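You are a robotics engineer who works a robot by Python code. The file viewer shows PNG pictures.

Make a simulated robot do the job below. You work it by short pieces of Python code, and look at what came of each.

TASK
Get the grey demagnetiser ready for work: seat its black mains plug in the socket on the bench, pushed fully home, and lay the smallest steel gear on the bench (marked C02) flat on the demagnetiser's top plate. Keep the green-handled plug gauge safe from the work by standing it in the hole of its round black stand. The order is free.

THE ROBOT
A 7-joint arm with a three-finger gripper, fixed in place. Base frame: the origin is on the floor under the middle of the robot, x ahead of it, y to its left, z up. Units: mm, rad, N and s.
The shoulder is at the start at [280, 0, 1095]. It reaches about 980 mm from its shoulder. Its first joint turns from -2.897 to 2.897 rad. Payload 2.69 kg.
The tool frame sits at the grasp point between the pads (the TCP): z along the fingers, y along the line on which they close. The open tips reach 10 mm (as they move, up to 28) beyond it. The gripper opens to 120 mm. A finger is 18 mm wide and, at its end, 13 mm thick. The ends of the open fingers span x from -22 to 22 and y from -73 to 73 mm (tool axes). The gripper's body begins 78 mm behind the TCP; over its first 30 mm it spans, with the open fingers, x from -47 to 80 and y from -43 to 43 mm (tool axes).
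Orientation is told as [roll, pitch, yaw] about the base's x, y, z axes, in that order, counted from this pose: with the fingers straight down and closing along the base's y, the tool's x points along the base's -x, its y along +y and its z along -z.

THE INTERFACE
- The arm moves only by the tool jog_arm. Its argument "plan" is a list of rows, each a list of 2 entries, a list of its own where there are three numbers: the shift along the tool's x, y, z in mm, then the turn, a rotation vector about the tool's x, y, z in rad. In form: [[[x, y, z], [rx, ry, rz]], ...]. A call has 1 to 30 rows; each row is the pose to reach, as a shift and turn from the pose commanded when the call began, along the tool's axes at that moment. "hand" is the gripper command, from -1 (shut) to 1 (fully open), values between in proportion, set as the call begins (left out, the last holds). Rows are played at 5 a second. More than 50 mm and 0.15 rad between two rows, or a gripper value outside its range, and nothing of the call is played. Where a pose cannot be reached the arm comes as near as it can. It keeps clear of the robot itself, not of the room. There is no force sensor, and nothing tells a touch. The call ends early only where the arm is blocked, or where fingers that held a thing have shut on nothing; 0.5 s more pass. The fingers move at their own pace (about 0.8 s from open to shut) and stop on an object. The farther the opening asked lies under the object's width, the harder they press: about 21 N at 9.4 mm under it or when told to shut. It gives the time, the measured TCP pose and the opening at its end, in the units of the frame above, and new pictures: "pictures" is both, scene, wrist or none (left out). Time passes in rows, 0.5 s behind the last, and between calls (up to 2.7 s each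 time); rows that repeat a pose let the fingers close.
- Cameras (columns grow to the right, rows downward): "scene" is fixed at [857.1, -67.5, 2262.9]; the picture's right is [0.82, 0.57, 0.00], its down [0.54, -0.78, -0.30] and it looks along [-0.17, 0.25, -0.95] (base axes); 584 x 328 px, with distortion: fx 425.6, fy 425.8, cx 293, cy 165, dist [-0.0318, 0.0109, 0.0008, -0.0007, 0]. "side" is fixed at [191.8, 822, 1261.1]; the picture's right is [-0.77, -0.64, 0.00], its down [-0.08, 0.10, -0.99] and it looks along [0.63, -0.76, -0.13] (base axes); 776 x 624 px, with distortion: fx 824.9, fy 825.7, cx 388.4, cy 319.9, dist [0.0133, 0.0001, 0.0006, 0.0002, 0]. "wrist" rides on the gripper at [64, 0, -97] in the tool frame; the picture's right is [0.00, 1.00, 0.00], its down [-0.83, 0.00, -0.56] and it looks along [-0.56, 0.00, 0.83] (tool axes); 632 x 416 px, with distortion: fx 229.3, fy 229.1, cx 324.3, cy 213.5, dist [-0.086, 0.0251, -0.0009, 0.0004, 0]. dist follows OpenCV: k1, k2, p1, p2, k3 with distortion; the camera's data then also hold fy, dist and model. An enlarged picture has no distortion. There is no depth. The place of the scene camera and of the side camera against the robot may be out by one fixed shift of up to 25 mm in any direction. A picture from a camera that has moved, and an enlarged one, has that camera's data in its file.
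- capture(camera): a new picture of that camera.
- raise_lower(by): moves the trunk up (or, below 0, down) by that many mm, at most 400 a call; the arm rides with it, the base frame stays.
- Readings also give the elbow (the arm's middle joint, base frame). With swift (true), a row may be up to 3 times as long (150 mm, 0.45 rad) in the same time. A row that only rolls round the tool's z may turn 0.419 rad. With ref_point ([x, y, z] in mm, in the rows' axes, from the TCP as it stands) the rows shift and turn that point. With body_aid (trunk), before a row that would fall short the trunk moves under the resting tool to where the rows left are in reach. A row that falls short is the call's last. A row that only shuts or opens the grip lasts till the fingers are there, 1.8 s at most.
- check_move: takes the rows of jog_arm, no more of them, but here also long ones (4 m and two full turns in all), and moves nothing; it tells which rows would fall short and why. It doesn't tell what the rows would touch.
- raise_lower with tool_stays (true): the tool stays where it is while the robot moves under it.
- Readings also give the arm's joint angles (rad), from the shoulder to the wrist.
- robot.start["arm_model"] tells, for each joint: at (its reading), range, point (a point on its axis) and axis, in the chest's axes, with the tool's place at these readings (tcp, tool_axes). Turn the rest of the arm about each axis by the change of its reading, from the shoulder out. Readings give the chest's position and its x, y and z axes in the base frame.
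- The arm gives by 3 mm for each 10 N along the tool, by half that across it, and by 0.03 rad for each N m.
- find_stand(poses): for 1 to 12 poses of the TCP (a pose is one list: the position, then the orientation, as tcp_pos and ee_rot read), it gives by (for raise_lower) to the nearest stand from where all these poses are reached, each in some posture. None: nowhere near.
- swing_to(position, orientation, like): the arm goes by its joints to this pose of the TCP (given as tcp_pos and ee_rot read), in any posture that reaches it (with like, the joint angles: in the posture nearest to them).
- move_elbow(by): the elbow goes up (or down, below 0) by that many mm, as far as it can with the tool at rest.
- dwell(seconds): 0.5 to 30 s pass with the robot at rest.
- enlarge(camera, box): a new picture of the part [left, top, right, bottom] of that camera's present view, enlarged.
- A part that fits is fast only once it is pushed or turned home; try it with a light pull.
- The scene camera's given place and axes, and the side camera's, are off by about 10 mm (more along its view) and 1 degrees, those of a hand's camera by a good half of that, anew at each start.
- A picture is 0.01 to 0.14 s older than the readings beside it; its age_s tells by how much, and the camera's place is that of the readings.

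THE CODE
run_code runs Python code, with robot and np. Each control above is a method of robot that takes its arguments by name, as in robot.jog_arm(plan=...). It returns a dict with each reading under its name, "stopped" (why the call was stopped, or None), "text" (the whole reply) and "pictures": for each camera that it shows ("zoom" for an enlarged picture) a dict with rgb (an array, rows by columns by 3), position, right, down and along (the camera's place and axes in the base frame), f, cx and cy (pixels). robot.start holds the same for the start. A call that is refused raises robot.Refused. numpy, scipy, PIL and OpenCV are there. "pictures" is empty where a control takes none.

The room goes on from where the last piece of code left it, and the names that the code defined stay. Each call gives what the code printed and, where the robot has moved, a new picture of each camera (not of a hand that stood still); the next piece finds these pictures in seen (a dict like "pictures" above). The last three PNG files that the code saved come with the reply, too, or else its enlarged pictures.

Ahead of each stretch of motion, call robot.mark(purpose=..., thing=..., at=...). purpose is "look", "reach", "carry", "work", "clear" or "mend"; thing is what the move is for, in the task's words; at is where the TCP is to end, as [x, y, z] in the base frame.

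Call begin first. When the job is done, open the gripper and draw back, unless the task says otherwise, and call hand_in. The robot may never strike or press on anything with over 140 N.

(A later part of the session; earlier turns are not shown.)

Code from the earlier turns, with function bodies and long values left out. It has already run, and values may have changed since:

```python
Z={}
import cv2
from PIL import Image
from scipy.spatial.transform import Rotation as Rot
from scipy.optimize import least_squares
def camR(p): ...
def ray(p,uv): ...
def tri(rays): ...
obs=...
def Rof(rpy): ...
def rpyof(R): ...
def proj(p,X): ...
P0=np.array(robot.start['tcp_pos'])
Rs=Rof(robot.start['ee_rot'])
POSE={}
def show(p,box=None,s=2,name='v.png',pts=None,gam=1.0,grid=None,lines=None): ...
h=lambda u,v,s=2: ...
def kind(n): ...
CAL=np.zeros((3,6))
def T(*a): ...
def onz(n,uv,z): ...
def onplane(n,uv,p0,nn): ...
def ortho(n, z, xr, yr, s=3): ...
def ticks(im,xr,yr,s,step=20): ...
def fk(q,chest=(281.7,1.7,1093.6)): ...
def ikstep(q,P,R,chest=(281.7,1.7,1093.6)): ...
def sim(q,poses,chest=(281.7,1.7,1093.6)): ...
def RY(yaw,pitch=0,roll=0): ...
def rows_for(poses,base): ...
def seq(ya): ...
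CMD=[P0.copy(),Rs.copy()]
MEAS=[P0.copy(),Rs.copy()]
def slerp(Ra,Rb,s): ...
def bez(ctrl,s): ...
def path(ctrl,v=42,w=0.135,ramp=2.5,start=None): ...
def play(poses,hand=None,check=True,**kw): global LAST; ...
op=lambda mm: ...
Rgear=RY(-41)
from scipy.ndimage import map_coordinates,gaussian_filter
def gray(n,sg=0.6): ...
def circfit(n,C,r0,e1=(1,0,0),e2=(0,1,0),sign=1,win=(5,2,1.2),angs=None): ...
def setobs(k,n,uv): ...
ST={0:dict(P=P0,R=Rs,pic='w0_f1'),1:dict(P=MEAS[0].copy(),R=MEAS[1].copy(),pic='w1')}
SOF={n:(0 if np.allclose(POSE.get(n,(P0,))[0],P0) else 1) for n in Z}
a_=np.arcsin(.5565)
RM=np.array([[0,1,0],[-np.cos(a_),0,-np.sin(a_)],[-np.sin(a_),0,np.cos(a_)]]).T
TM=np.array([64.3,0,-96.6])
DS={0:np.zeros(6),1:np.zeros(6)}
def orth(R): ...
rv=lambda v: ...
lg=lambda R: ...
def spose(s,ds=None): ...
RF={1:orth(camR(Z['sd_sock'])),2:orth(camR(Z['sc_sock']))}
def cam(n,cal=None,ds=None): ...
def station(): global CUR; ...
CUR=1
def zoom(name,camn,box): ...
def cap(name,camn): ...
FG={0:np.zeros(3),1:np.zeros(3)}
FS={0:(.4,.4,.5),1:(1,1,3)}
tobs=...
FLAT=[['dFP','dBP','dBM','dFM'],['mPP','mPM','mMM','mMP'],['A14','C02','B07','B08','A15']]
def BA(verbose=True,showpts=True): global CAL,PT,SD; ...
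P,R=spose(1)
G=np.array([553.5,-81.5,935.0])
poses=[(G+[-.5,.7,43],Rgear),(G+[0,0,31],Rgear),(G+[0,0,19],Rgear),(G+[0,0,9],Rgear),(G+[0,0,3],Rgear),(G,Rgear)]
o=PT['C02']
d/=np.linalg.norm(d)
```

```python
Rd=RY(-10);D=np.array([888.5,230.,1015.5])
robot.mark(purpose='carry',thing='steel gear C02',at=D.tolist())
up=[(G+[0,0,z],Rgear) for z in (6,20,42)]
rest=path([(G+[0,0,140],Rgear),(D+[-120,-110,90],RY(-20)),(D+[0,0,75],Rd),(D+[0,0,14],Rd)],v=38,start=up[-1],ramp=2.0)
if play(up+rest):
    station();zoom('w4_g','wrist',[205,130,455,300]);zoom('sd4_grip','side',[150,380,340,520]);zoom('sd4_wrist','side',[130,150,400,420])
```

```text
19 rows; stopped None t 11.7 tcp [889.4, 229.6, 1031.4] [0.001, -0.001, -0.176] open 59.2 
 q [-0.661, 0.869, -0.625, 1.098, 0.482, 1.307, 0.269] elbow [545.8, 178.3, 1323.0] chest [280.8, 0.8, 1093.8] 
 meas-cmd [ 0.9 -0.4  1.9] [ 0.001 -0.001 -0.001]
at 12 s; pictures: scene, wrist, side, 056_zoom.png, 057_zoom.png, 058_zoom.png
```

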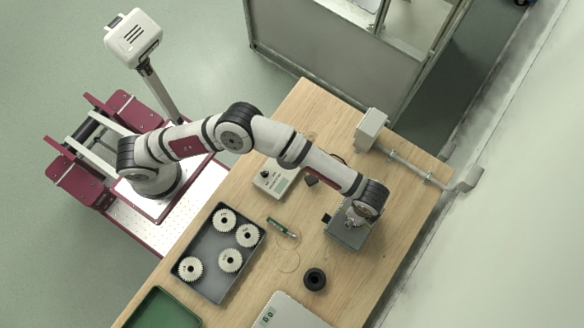

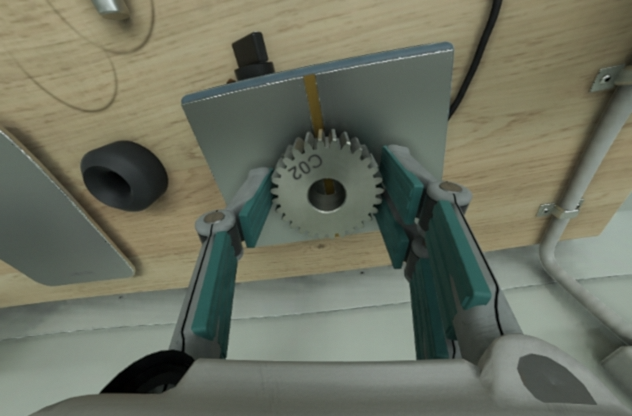

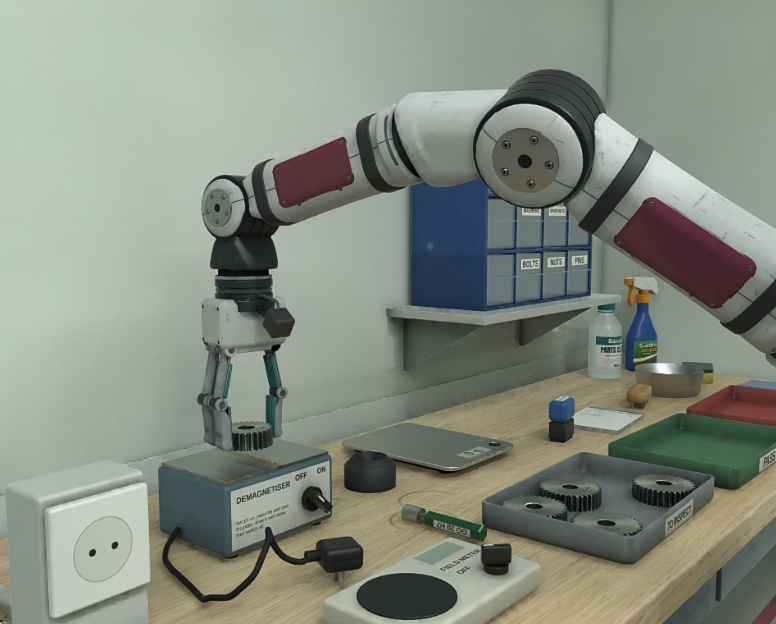

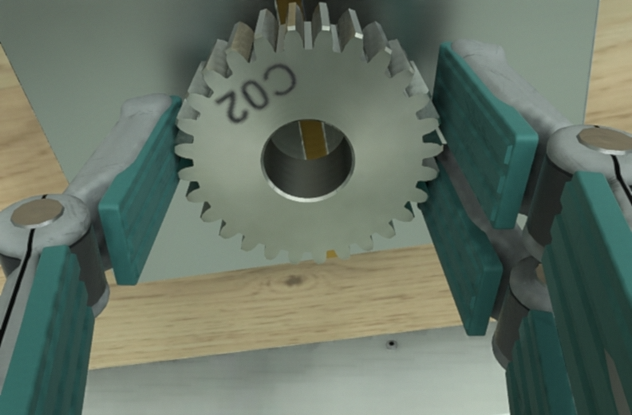

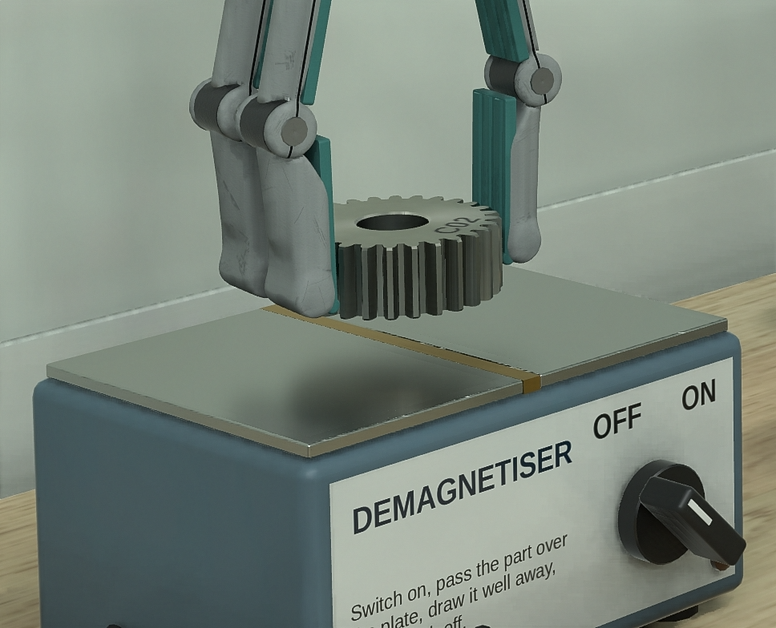

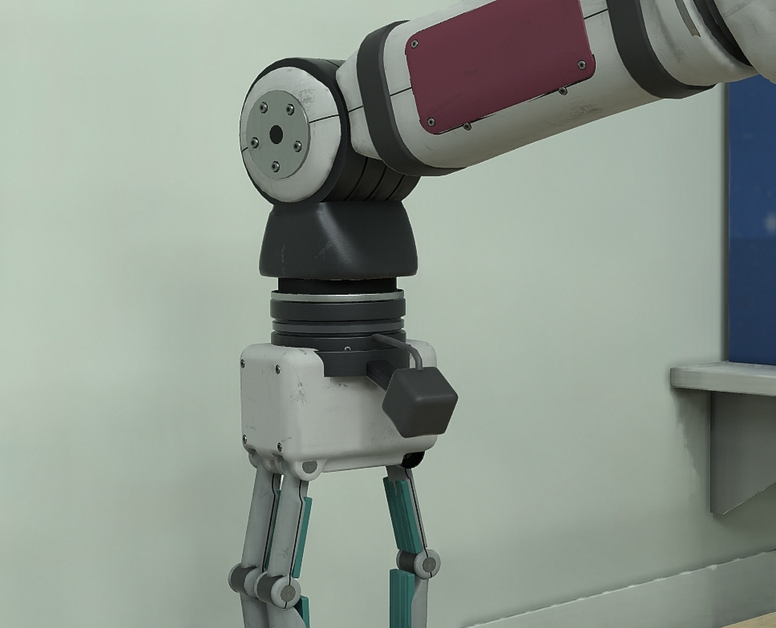

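```python
zoom('w4_stand','wrist',[60,125,190,225]);zoom('w4_d1','wrist',[170,30,330,135]);zoom('w4_d2','wrist',[400,10,520,90]);zoom('w4_cl','wrist',[520,50,632,230])
show(Z['w4_stand'],s=2,name='a.png',gam=.6,grid=50)
a=show(Z['w4_d1'],s=2,name='b.png',grid=50,pts=proj(cam('w4_d1'),[PT[k] for k in['dFM','dSF']]));b=show(Z['w4_d2'],s=2,name='c.png',grid=50,pts=proj(cam('w4_d2'),[PT['dFP']]))
print(proj(cam('w4_g'),[PT['dSB']]))
```

```text
[[336.53  250.725]]
at 12 s; pictures: a.png, b.png, c.png
```

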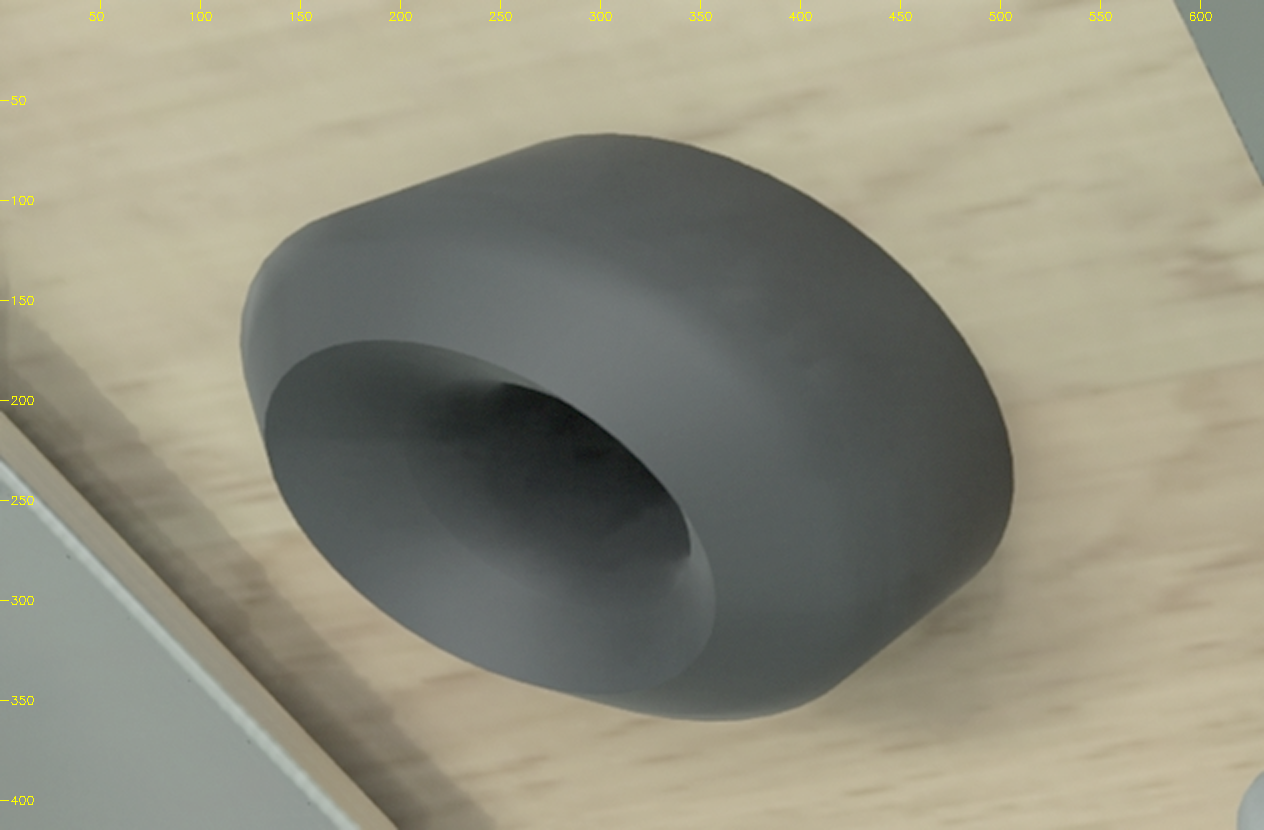

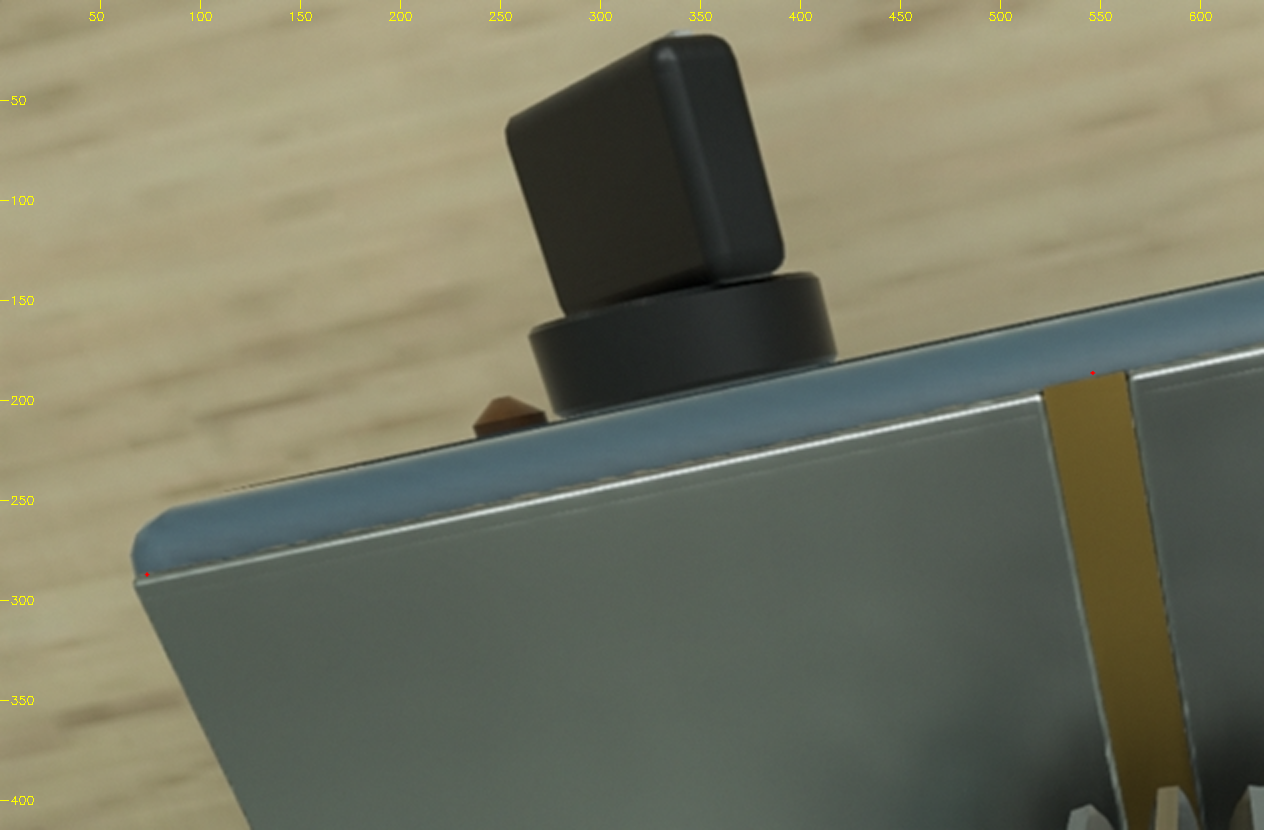

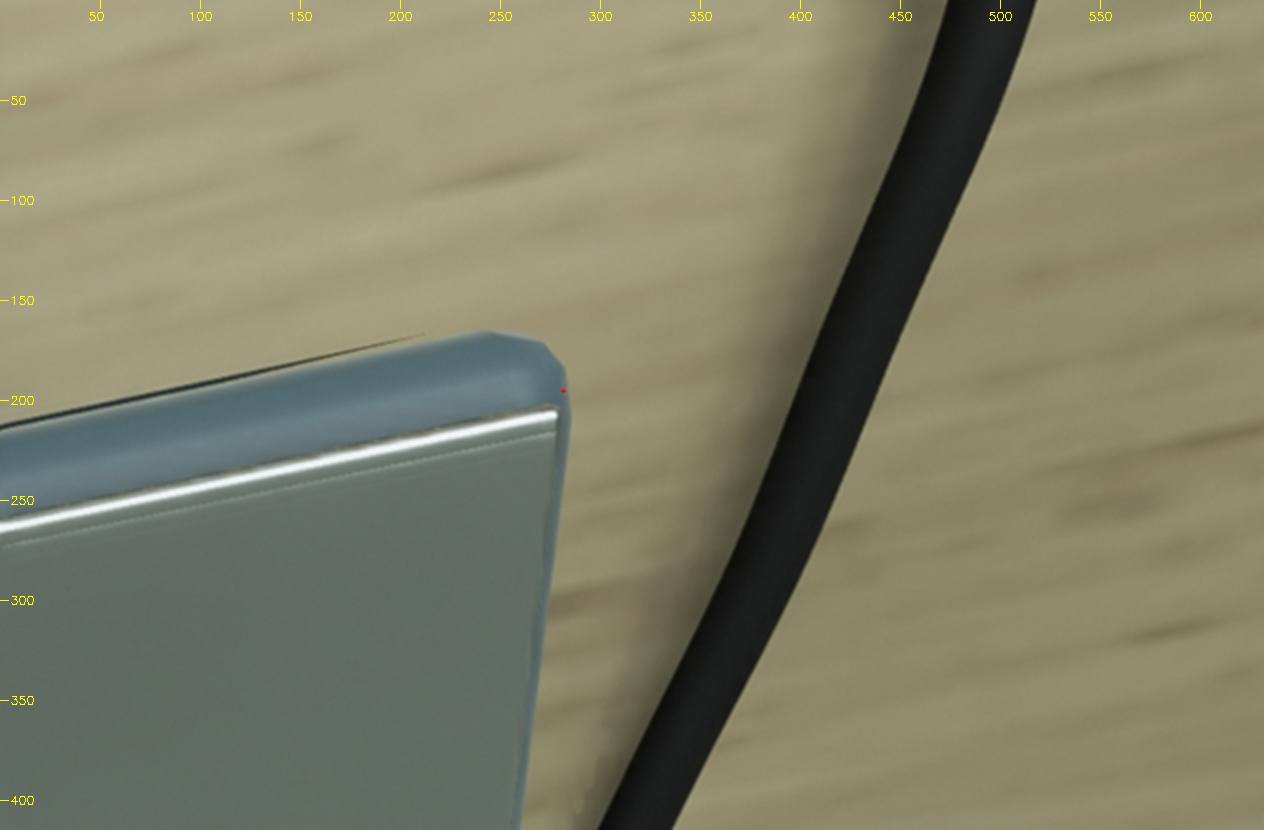

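```python
setobs('dFM','w4_d1',h(137,583));setobs('dSF','w4_d1',h(1084,380));setobs('dFP','w4_d2',h(557,413));setobs('dSB','w4_g',(332.5,258))
def circ_from_px(n,pts,z):
    Q=np.array([onz(n,u,z) for u in pts])[:,:2]
    s=least_squares(lambda x:np.linalg.norm(Q-x[:2],axis=1)-x[2],np.r_[Q.mean(0),20])
    C=np.r_[s.x[:2],z];print(n,C,s.x[2],np.abs(s.fun).max());return proj(cam(n),C)[0]
setobs('stand','w4_stand',circ_from_px('w4_stand',[h(*u) for u in [(264,430),(290,367),(380,340),(500,368),(600,425),(690,520),(715,600),(690,670),(610,694),(480,665),(380,610),(290,515)]],939))
setobs('stand','sc_stand',circ_from_px('sc_stand',[(229.5,157),(291,92.5),(354,158),(292,223)],939))
setobs('stand','sd_gauge',circ_from_px('sd_gauge',[(97,147),(172,126.5),(247,147),(172,167)],939))
setobs('gear4','w4_g',circfit('w4_g',onz('w4_g',(307,160),1020),10,win=(2,1.2))[0]);setobs('gear4','sd4_grip',circfit('sd4_grip',onz('sd4_grip',(392,221),1020),10,win=(2,1.2))[0])
def patch(n,C,half,s,e1=(1,0,0),e2=(0,1,0)):
    a=np.arange(-half,half+1e-6,1/s);A,B=np.meshgrid(a,a,indexing='ij')
    X=np.array(C)+A[...,None]*np.array(e1)+B[...,None]*np.array(e2);p=cam(n)
    if ((X-p['position'])@p['along']).min()<20:return None
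    uv=proj(p,X.reshape(-1,3)).astype(np.float32).reshape(*A.shape,2);H,W=Z[n]['rgb'].shape[:2]
    if uv.min()<1 or uv[...,0].max()>W-2 or uv[...,1].max()>H-2:return None
    return cv2.remap(Z[n]['rgb'],uv[...,0],uv[...,1],cv2.INTER_LINEAR).astype(np.float32)
def woody(p): return ((p[...,0]-p[...,2]>18)&(p[...,0]>90)&(p[...,0]>=p[...,1]-2)).mean()>.985
def tmatch(nref,n,C,half=16,srch=5,s=2):
    a=patch(nref,C,half,s);b=patch(n,C,half+srch,s)
    if a is None or b is None or not woody(a) or not woody(b[srch*s:-srch*s,srch*s:-srch*s]):return None
    f=lambda p:(gaussian_filter(p.mean(2),1.3)-gaussian_filter(p.mean(2),7)).astype(np.float32)
    m=cv2.matchTemplate(f(b),f(a),cv2.TM_CCOEFF_NORMED);i,j=np.unravel_index(m.argmax(),m.shape)
    if m[i,j]<.75 or min(i,j)<1 or i>=m.shape[0]-1 or j>=m.shape[1]-1:return None
    g=np.array([m[i+1,j]-m[i-1,j],m[i,j+1]-m[i,j-1]])/2;xy=(m[i+1,j+1]+m[i-1,j-1]-m[i+1,j-1]-m[i-1,j+1])/4
    Hh=np.array([[m[i+1,j]+m[i-1,j]-2*m[i,j],xy],[xy,m[i,j+1]+m[i,j-1]-2*m[i,j]]])
    if np.linalg.eigvalsh(-Hh)[0]<.006:return None
    d=(np.array([i,j])-np.linalg.solve(Hh,g))/s-srch
    return proj(cam(n),np.array(C)+[d[0],d[1],0])[0],d,m[i,j]
zoom('w4_t1','wrist',[0,0,230,150]);zoom('w4_t2','wrist',[450,40,632,200])
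ZT=900.
def addtex(pts,views,verbose=True):
    for x,y in pts:
        k='t_%d_%d'%(x,y)
        if k in obs:
            ref=obs[k][0][0];C=onz(ref,obs[k][0][1],ZT);got=list(obs[k])
        else:
            C=np.array([x,y,ZT]);ref=None
            for n in views:
                a=patch(n,C,16,2)
                if a is not None and woody(a):ref=n;break
            if ref is None:continue
            got=[(ref,tuple(proj(cam(ref),C)[0]))]
        key=lambda n:(kind(n),SOF[n] if kind(n)==0 else 0)
        info=[]
        for n in views:
            if key(n) in [key(g[0]) for g in got]:continue
            r=tmatch(ref,n,C)
            if r is not None:got.append((n,tuple(r[0])));info.append((n,r[1].round(1),round(float(r[2]),2)))
        if len(got)>1:
            obs[k]=got
            if verbose and info:print(k,ref,info)
TP=[(780,50),(812,20),(800,-5),(800,60),(800,110),(840,100),(875,110),(720,135),(760,140),(750,200),(780,290),(840,400),(900,390),(840,440),(680,385),(610,380),(740,30)]
addtex(TP,['w4_t1','w4_t2','w0_plug','w0_gauge','w0_meter','w0_dem','w0_sock','sc_gauge','sc_plug','sc_dem','sc_meter','w1_g2','sd_gauge','sd_plug'])
import inspect
def BA(verbose=True,showpts=True):
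    global CAL,PT,SD,ZT
    names=[k for k in obs if len(obs[k])>1];sts=list(ST);fs=list(FG);idx={k:i for i,k in enumerate(names)}
    by={}
    for k in names:
        for n,uv in obs[k]: by.setdefault(n,[]).append((idx[k],uv))
    X0=np.array([PT[k] if k in PT else tri([ray(cam(n),uv) for n,uv in obs[k]])[0] for k in names])
    by={n:(np.array([a for a,b in v]),np.array([b for a,b in v],float)) for n,v in by.items()}
    smm=np.array([.35 if k.startswith('t_') else (.08 if k.startswith('hole') else .18) for k in names])
    sig={n:np.hypot(.5,smm[ii]*Z[n]['f']/((X0[ii]-cam(n)['position'])@cam(n)['along']))[:,None] for n,(ii,uv) in by.items()}
    o1=18+6*len(sts);o2=o1+3*len(fs)
    x0=np.r_[CAL.ravel(),np.concatenate([DS[s] for s in sts]),np.concatenate([FG[s] for s in fs]),X0.ravel()]
    GR={s:orth(camR(Z[ST[s]['pic']])) for s in sts};fl=[[idx[k] for k in g if k in idx] for g in FLAT+[[k for k in names if k.startswith('t_')]]]
    def res(x,det=False):
        cal=x[:18].reshape(3,6);ds=dict(zip(sts,x[18:o1].reshape(-1,6)));fg=dict(zip(fs,x[o1:o2].reshape(-1,3)));P=x[o2:].reshape(-1,3);out=[];C={}
        def c(n):
            if n not in C:C[n]=cam(n,cal,ds)
            return C[n]
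        for n,(ii,uv) in by.items():
            e=(proj(c(n),P[ii])-uv)/sig[n];out.append(e.ravel())
            if det:
                for j in np.where(np.abs(e).max(1)>2.5)[0]:print(names[ii[j]],n,e[j])
        for n,uv,t in tobs:
            s=SOF[n];Pp,R=spose(s,ds);f=fg[s];X=Pp+R@(np.array(t)+[0,f[0] if t[1]<0 else f[1],f[2]]);p=c(n);e=proj(p,X)[0]-uv
            mm=e*((X-p['position'])@p['along'])/p['f'];out.append(mm/(0.35 if kind(n)==0 else (.6 if kind(n)==1 else 1.5)))
            if det and np.abs(mm).max()>.8:print(n,t,mm)
        for s in sts:
            out+= [ds[s][:3]/.7,ds[s][3:]/.002];Pp,R=spose(s,ds)
            E=GR[s]@(R@RM).T
            out+= [(Pp+R@TM-Z[ST[s]['pic']]['position'])/1.2,np.array([E[2,1]-E[1,2],E[0,2]-E[2,0],E[1,0]-E[0,1]])/2/.004]
        for s in fs: out.append(fg[s]/np.array(FS[s]))
        out+=[cal[0,:3]/5,cal[0,3:]/.008,cal[1,3:]/.015,cal[2,3:]/.015,(cal[1,:3]-cal[2,:3])/14,(cal[1,:3]+cal[2,:3])/30]
        for g in fl:
            zz=P[g,2];out.append((zz-zz.mean())/.15)
        return np.concatenate(out)
    s=least_squares(res,x0,x_scale='jac',loss='soft_l1',f_scale=1.5,max_nfev=25,ftol=1e-5)
    res(s.x,verbose)
    CAL=s.x[:18].reshape(3,6);PT.update(dict(zip(names,s.x[o2:].reshape(-1,3))));DS.update(dict(zip(sts,s.x[18:o1].reshape(-1,6))));FG.update(dict(zip(fs,s.x[o1:o2].reshape(-1,3))))
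    sd=np.sqrt(np.diag(np.linalg.inv(s.jac.T@s.jac)))
    ZT=np.mean([PT[k][2] for k in names if k.startswith('t_')])
    print(CAL,s.cost,len(s.fun),len(s.x));print(sd[:18].reshape(3,6));print('DS',DS);print('FG',FG);print('table',ZT)
    if showpts:
        for i,k in enumerate(names):
            if not k.startswith('t_'):print(k,PT[k].round(1),sd[o2+3*i:o2+3+3*i].round(1))
import time;t=time.time();BA();print(time.time()-t)
o=PT['gear4']; d=cam('sd4_grip')['position']-o; d[2]=0; d/=np.linalg.norm(d)
print(onplane('sd4_grip',(392,248),o+d*29.5,d),onplane('sd4_grip',(392,320),o+d*29.5,d))
```

```text
w4_stand [888.695  16.869 939.   ] 23.252688262407343 0.5143245998847803
sc_stand [888.369  18.645 939.   ] 22.94127424634445 0.15170332337741854
sd_gauge [887.796  18.548 939.   ] 22.935944382386122 0.41763158471722406
t_780_50 w4_t1 [('w0_gauge', array([-0.7,  0.9]), 0.94), ('sc_gauge', array([-0.4,  1.5]), 0.97)]
t_812_20 w4_t1 [('w0_gauge', array([-0.5,  1.2]), 0.98), ('sc_gauge', array([-0.3,  1.6]), 0.98), ('sd_gauge', array([-0.3,  1.7]), 0.94)]
t_800_-5 w4_t1 [('w0_gauge', array([-0.6,  1.2]), 0.95), ('sc_gauge', array([-0.2,  2. ]), 0.96), ('sd_gauge', array([-0.8,  1.1]), 0.95)]
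t_800_60 w4_t1 [('w0_gauge', array([-0.6,  1.1]), 0.96), ('sc_gauge', array([-0.4,  1.5]), 0.98)]
t_800_110 w4_t1 [('w0_gauge', array([-0.9,  1.8]), 0.96), ('sc_gauge', array([-0.5,  1.3]), 0.97), ('sd_gauge', array([-1.2,  3.2]), 0.95)]
t_840_100 w0_gauge [('sc_gauge', array([0.5, 0.3]), 0.99)]
t_875_110 w0_gauge [('sc_gauge', array([0.6, 0.2]), 0.96)]
t_720_135 w0_gauge [('sc_gauge', array([ 0.4, -0. ]), 0.98), ('sd_gauge', array([-0.1,  1.2]), 0.98)]
t_760_140 w0_gauge [('sc_gauge', array([0.5, 0.1]), 0.98), ('sd_gauge', array([-0.2,  1.4]), 0.96)]
t_750_200 w0_plug [('sc_dem', array([0.4, 0.1]), 0.97)]
t_780_290 w0_plug [('sc_plug', array([0.5, 0.1]), 0.96)]
t_840_400 w0_plug [('sc_plug', array([0.6, 0.2]), 0.98)]
t_900_390 w4_t2 [('w0_sock', array([-1.9,  0.4]), 0.96), ('sc_plug', array([-1.2,  0.9]), 0.96)]
t_840_440 w0_plug [('sc_plug', array([0.5, 0.3]), 0.96)]
t_680_385 w0_plug [('sc_plug', array([ 0.4, -0. ]), 0.97)]
t_610_380 w0_meter [('sc_meter', array([ 0. , -0.3]), 0.97)]
t_740_30 w0_gauge [('sc_gauge', array([0.4, 0.3]), 0.97), ('sd_gauge', array([ 0.1, -0.4]), 0.81)]
dSB sd_dem [-0.628 -2.517]
dFM sc_dem [ 2.693 -3.213]
sd_grip0 (9, -60, 10) [-1.104 -0.928]
sc_grip0 (-9, -60, 10) [0.183 1.385]
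sc_grip0 (-22, 60, 10) [-0.618  1.308]
[[ -0.994   3.196   5.466   0.005  -0.002  -0.003]
 [-13.663   9.366 -11.689   0.01   -0.      0.   ]
 [  6.129   2.126 -12.836  -0.006   0.003   0.005]] 55.061398466514085 386 165
[[0.413 0.398 0.548 0.002 0.002 0.001]
 [1.28  1.271 1.096 0.001 0.001 0.001]
 [3.848 2.785 1.938 0.003 0.003 0.001]]
DS {0: array([-0.322, -0.949, -0.065,  0.001, -0.001, -0.001]), 1: array([ 0.314,  0.232, -0.548,  0.   , -0.   ,  0.001]), 2: array([0.085, 1.066, 0.717, 0.   , 0.   , 0.   ]), 3: array([-0.125, -0.121,  0.054,  0.   , -0.   ,  0.001]), 4: array([ 0.088,  0.317, -0.648, -0.   ,  0.   ,  0.001])}
FG {0: array([-0.425,  0.417, -0.061]), 1: array([-0.805,  0.512,  1.058])}
table 899.5684883368526
holeP [741.4 509.3 999.1] [0.8 0.8 0.8]
holeM [741.1 490.4 999.2] [0.8 0.7 0.8]
A14 [554.3   7.  923.1] [0.4 0.5 0.7]
C02 [553.5 -81.8 923.1] [0.5 0.6 0.7]
B07 [ 559.7 -169.7  923.1] [0.6 0.7 0.7]
B08 [642.3  10.1 923.1] [0.5 0.5 0.7]
A15 [643.6 -80.7 923.1] [0.6 0.7 0.7]
screw1 [777.9 446.2 901.6] [0.8 0.8 1.1]
dFP [834.3 305.4 984.7] [0.6 0.7 0.8]
dBP [945.6 305.3 984.8] [0.8 0.8 0.8]
dBM [945.8 153.7 984.7] [0.7 0.7 0.8]
dFM [834.3 154.3 984.7] [0.5 0.6 0.8]
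dSF [834.  229.9 985. ] [0.6 0.6 0.8]
dSB [945.3 229.5 985.1] [0.8 0.7 1. ]
mPP [650.7 227.8 927.6] [0.5 0.6 0.8]
mPM [650.8 172.3 927.7] [0.5 0.6 0.8]
mMM [627.2 172.1 927.7] [0.5 0.6 0.8]
mMP [627.2 227.8 927.7] [0.5 0.6 0.8]
stand [888.8  17.6 938.8] [0.6 0.7 0.8]
gear4 [ 889.3  230.1 1019. ] [0.7 0.7 0.8]
7.455291748046875
[ 867.016  249.471 1019.191] [867.276 249.78  999.3  ]
at 12 s; pictures: 064_zoom.png, 065_zoom.png
```

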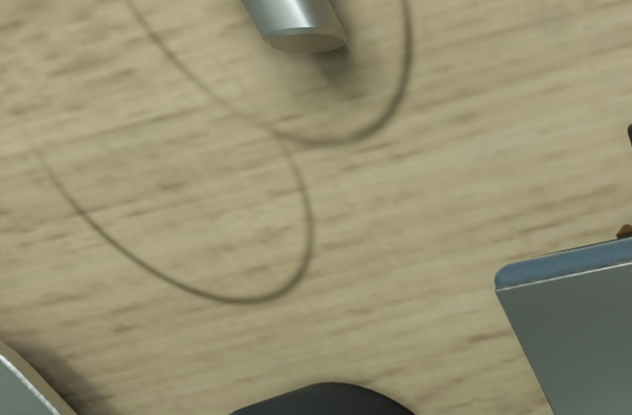

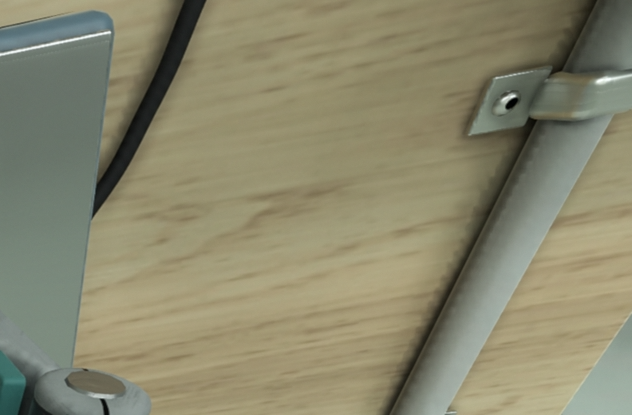

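```python
Pc=CMD[0].copy()
play([(Pc-[0,0,z],Rd) for z in (5,10,13,14.6)])
station();zoom('sd5_grip','side',[150,400,340,520])
zoom('sd_gauge2','side',[385,480,515,570]);zoom('sc_gauge2','scene',[250,205,320,255])
xr=(640,790);yr=(60,125)
a=ticks(ortho('sc_gauge2',908,xr,yr,5),xr,yr,5,10);b=ticks(ortho('w0_gauge',908,xr,yr,5),xr,yr,5,10)
Image.fromarray(np.hstack([a,b])).save('a.png')
show(Z['sd_gauge2'],[60,150,660,450],s=2,name='b.png',grid=50);show(Z['sd5_grip'],s=1,name='c.png');
```

```text
4 rows; stopped None t 12.6 tcp [889.2, 228.4, 1017.3] [0.001, -0.001, -0.176] open 59.2 
 q [-0.663, 0.878, -0.618, 1.122, 0.485, 1.276, 0.262] elbow [544.6, 180.2, 1318.8] chest [280.8, 0.8, 1093.8] 
 meas-cmd [ 0.7 -1.6  2.4] [ 0.001 -0.001 -0.001]
at 13 s; pictures: scene, wrist, side, a.png, b.png, c.png
```

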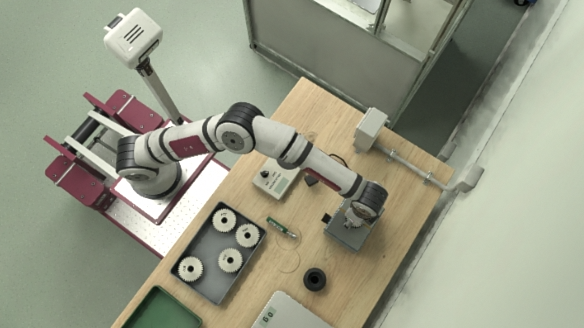

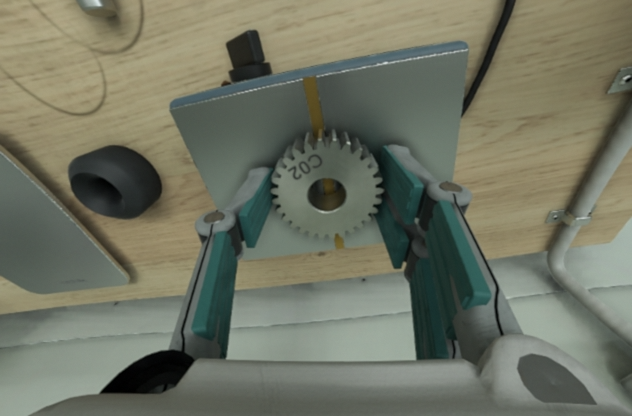

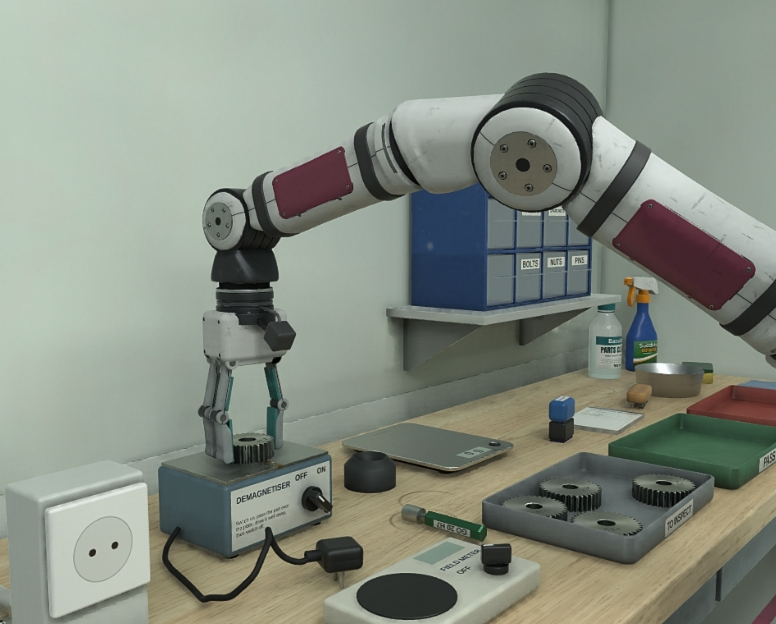

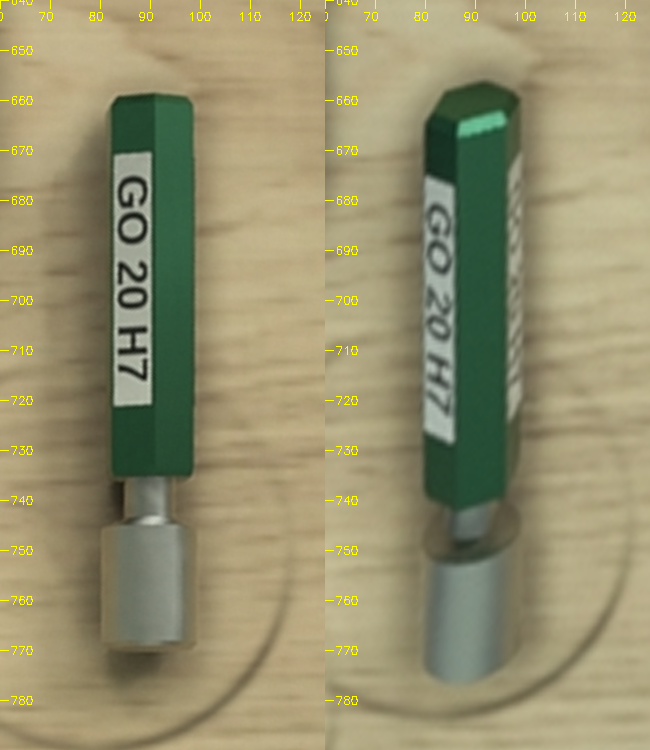

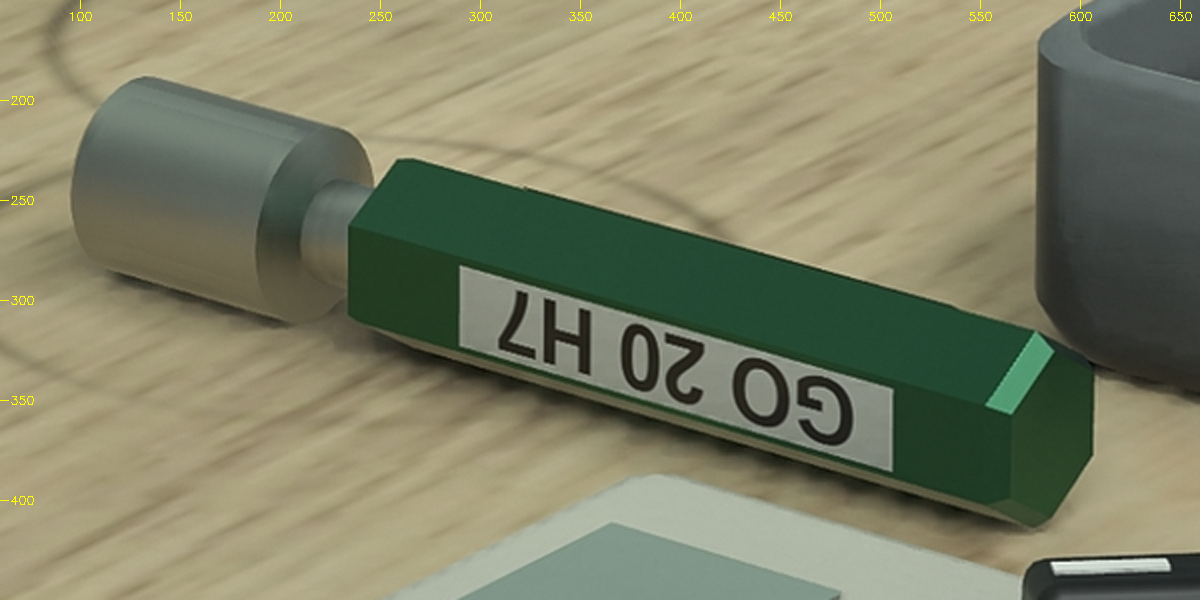

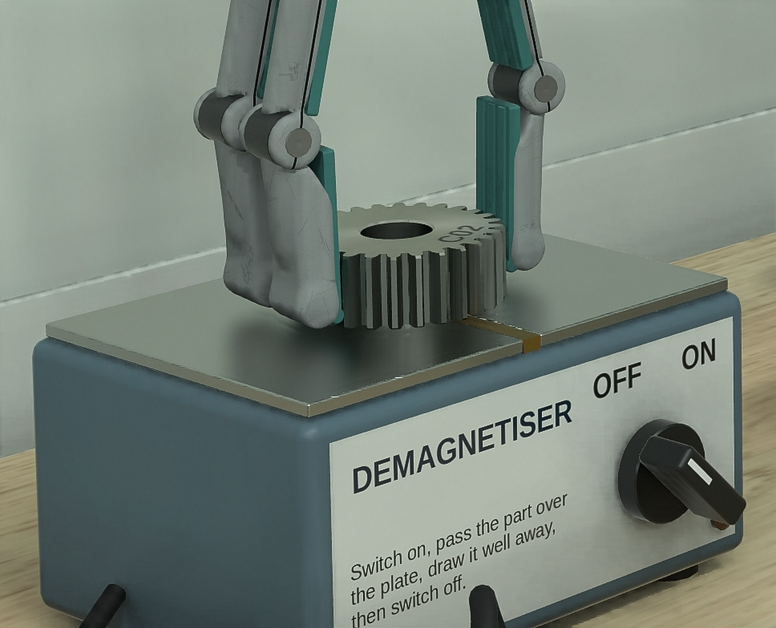

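```python
CMD[0]=CMD[0]+np.array([0.9,-0.5,1.5])
Pc=CMD[0].copy()
robot.mark(purpose='clear',thing='steel gear C02',at=(Pc+[-8,-6,48]).tolist())
play([(Pc,Rd),(Pc+[0,0,1],Rd),(Pc+[0,0,9],Rd),(Pc+[0,0,27],Rd),(Pc+[-8,-6,48],Rd)],hand=op(78))
Rga=RY(0,-4);GA=np.array([682.5,90.3,930.9])
robot.mark(purpose='reach',thing='green-handled plug gauge',at=GA.tolist())
play(path([(GA+[80,50,165],Rga),(GA+[0,0,120],Rga),(GA+[0,0,30],Rga)],v=40,ramp=2.2),hand=op(40))
station();zoom('w6_g','wrist',[225,110,435,290]);zoom('sd6_grip','side',[385,450,525,560]);zoom('sd6_gear','side',[150,400,340,520])
```

```text
5 rows; stopped None t 14.5 tcp [879.9, 224.1, 1064.6] [0.001, -0.001, -0.176] open 77.9 
 q [-0.682, 0.819, -0.665, 1.1, 0.48, 1.365, 0.264] elbow [534.3, 175.5, 1341.0] chest [282.8, 1.6, 1092.1] 
 meas-cmd [-1.5  0.6  0.2] [ 0.001 -0.001 -0.001]
10 rows; stopped None t 17.6 tcp [681.5, 92.4, 958.8] [0.0, -0.068, -0.002] open 40.3 
 q [-0.794, 0.386, -0.66, 2.196, 0.398, 0.602, -0.147] elbow [416.6, 106.0, 1444.9] chest [282.3, 1.3, 1092.4] 
 meas-cmd [-1.   2.1 -2.1] [ 0.     0.002 -0.002]
at 18 s; pictures: scene, wrist, side, 078_zoom.png, 079_zoom.png, 080_zoom.png
```

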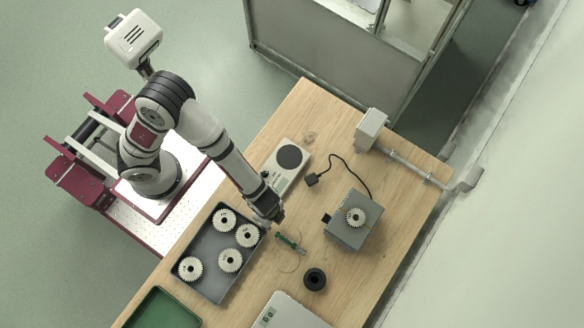

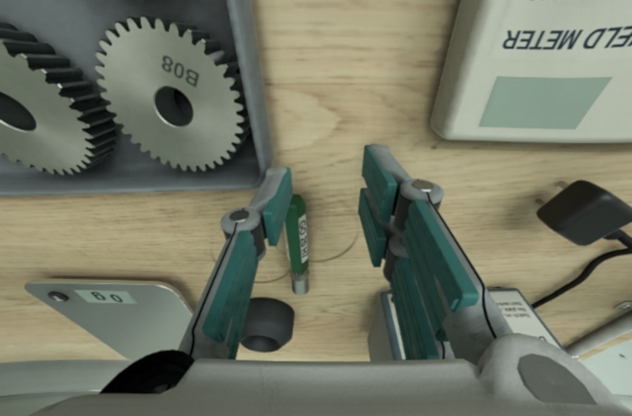

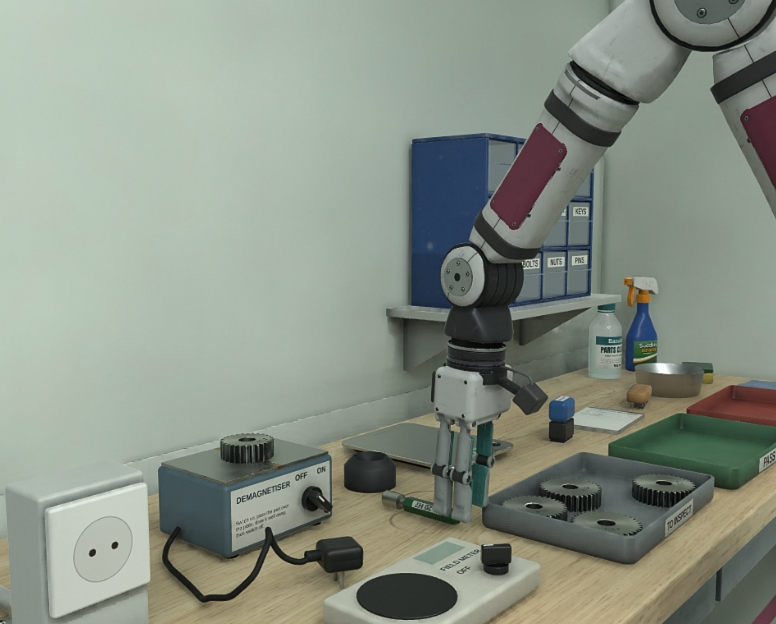

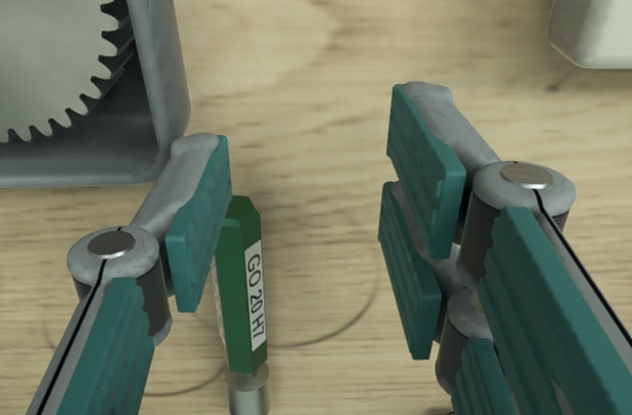

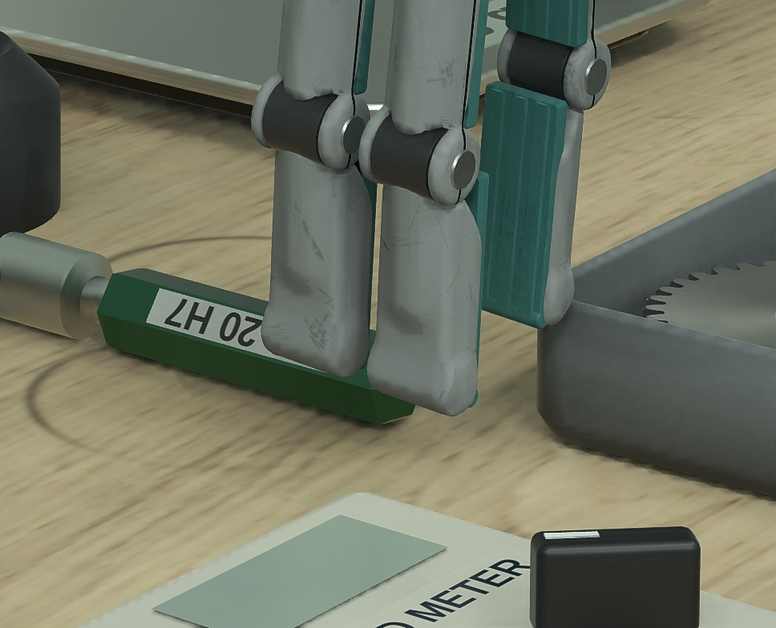

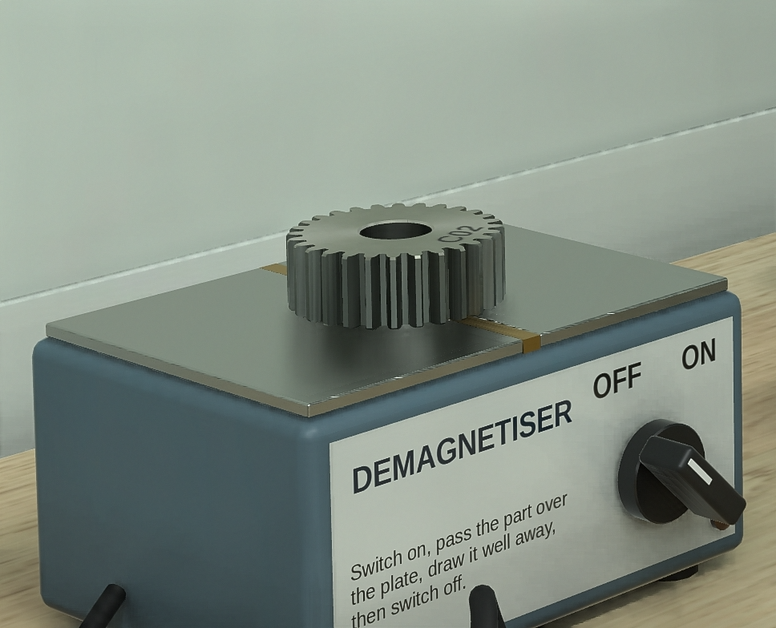

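```python
zoom('sc6_gauge','scene',[255,215,335,270]);zoom('sd6_gauge','side',[365,465,495,555]);zoom('w6_gauge','wrist',[240,185,360,305])
zoom('w6_b','wrist',[115,65,235,145]);zoom('w6_m','wrist',[465,55,625,145]);zoom('w6_stand','wrist',[215,285,325,360]);zoom('w6_plug','wrist',[510,165,632,260])
cap('sc6','scene');cap('sd6','side')
xr=(660,830);yr=(35,115)
a=ticks(ortho('sc6_gauge',909.3,xr,yr,5),xr,yr,5,10);b=ticks(ortho('w6_gauge',909.3,xr,yr,5),xr,yr,5,10)
Image.fromarray(np.hstack([a,b])).save('a.png')
show(Z['sd6_gauge'],[60,100,660,400],s=2,name='b.png',grid=50)
d=np.abs(Z['sd6']['rgb'].astype(int)-robot.start['pictures']['side']['rgb']).clip(0,63)*4
Image.fromarray(d.astype(np.uint8)).save('c.png')
```

```text
at 18 s; pictures: a.png, b.png, c.png
```

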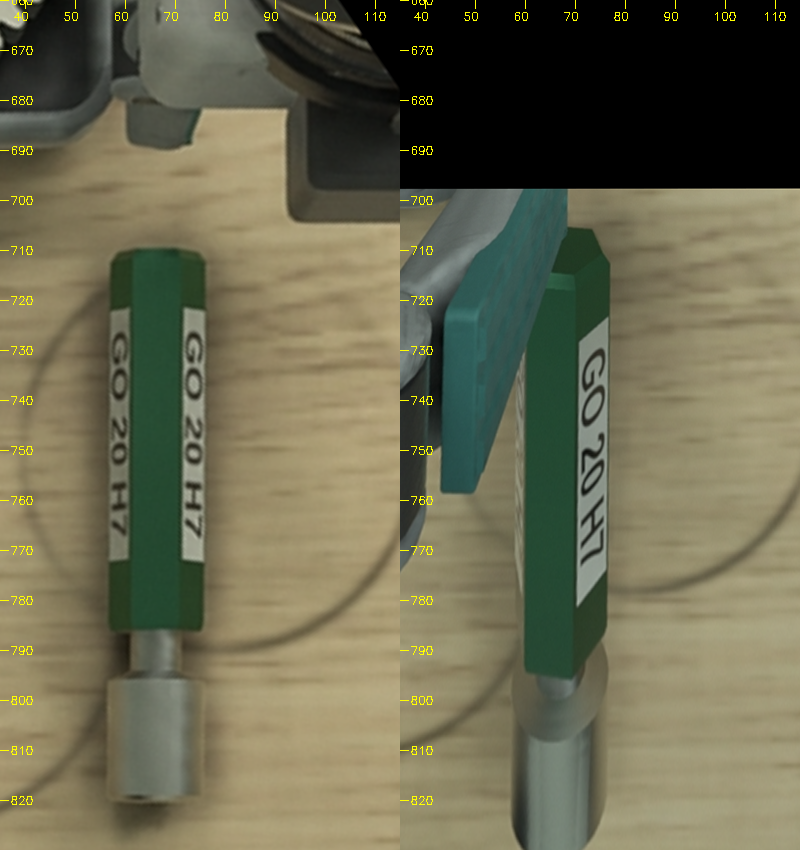

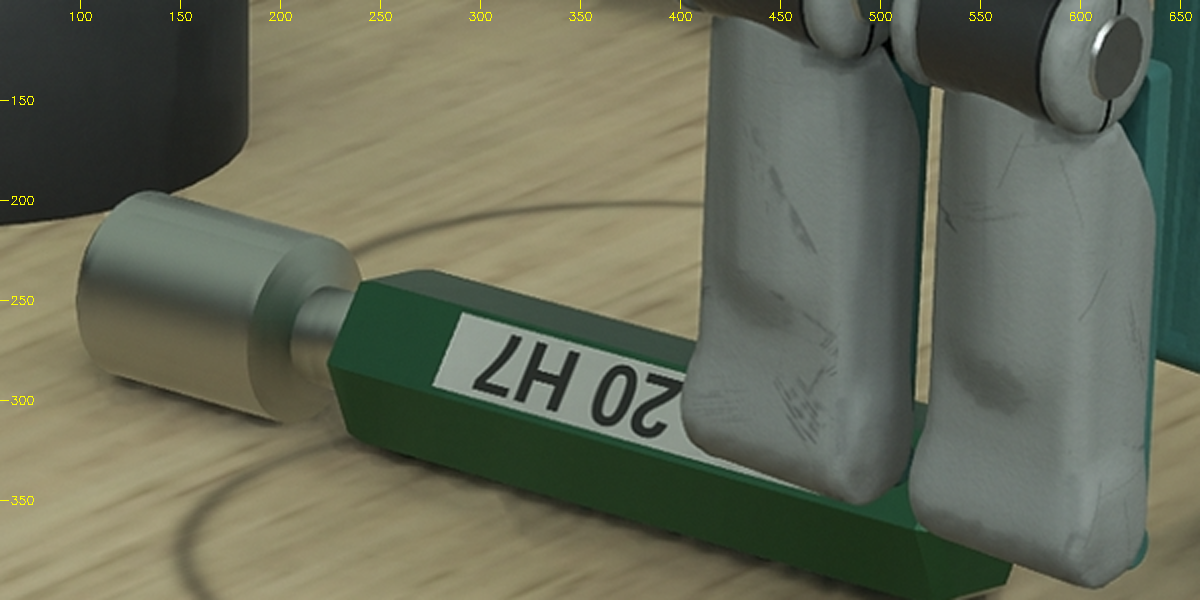

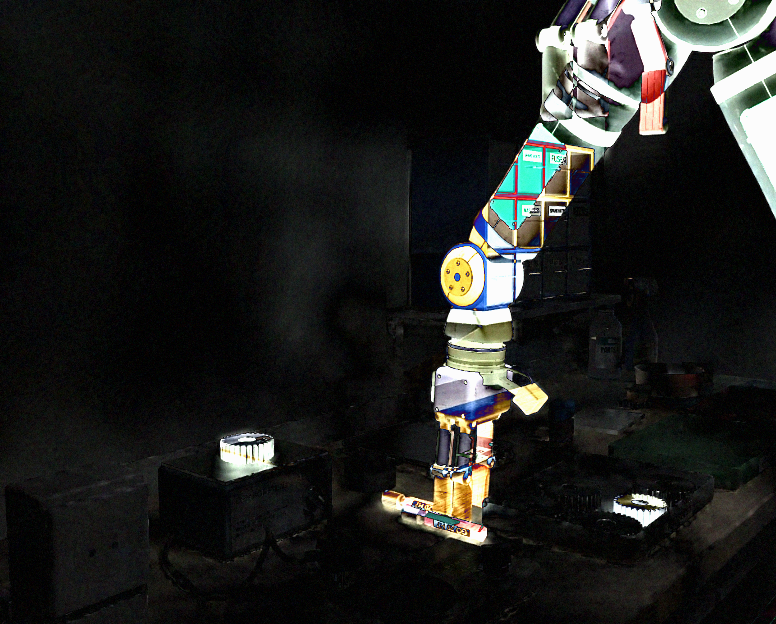

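```python
u2,r,C,m=circfit('w6_b',PT['B08'],10,win=(3,1.5,1.2));print(C-PT['B08'],r,m);setobs('B08','w6_b',u2)
FG[6]=np.zeros(3);FS[6]=(1,1,.7)
tobs+=[('w6_g',(227,135),(9,-20.1,28)),('w6_g',(232.5,196),(-9,-20.1,28)),('w6_g',(393,84.5),(22,20.1,28)),('w6_g',(386,156),(4,20.1,28)),('w6_g',(383,182),(-4,20.1,28)),('w6_g',(377.5,239),(-22,20.1,28)),('sd6_grip',(541,328),(9,-20.1,28)),('sd6_grip',(478,405),(22,20.1,28))]
TP+=[(690,110),(660,115),(625,110),(720,100),(740,115),(690,180),(720,15)]
zoom('w6_t1','wrist',[255,0,440,150]);zoom('w6_t2','wrist',[410,135,560,260]);zoom('w6_t3','wrist',[60,185,240,300])
addtex(TP,['w6_t1','w6_t2','w6_t3','w6_g','w0_gauge','w0_plug','sc_gauge','w1_g2','sd_gauge'])
show(Z['w6_m'],s=2,name='a.png',grid=50,pts=proj(cam('w6_m'),[PT[k] for k in['mPP','mPM','mMM','mMP']]))
show(Z['w6_stand'],s=2,name='b.png',grid=50,gam=.6,pts=proj(cam('w6_stand'),[PT['stand']+[23*np.cos(a),23*np.sin(a),0] for a in np.arange(0,6.3,.3)]))
show(Z['w6_plug'],s=2,name='c.png',grid=50,gam=.6);
```

```text
[-0.221  1.649  0.   ] 10.074830791840935 0.08276244011430567
t_800_110 w4_t1 [('w6_g', array([-0.8,  2.4]), 0.93)]
t_740_115 w0_gauge [('sc_gauge', array([ 0.1, -0.5]), 0.87)]
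at 18 s; pictures: a.png, b.png, c.png
```

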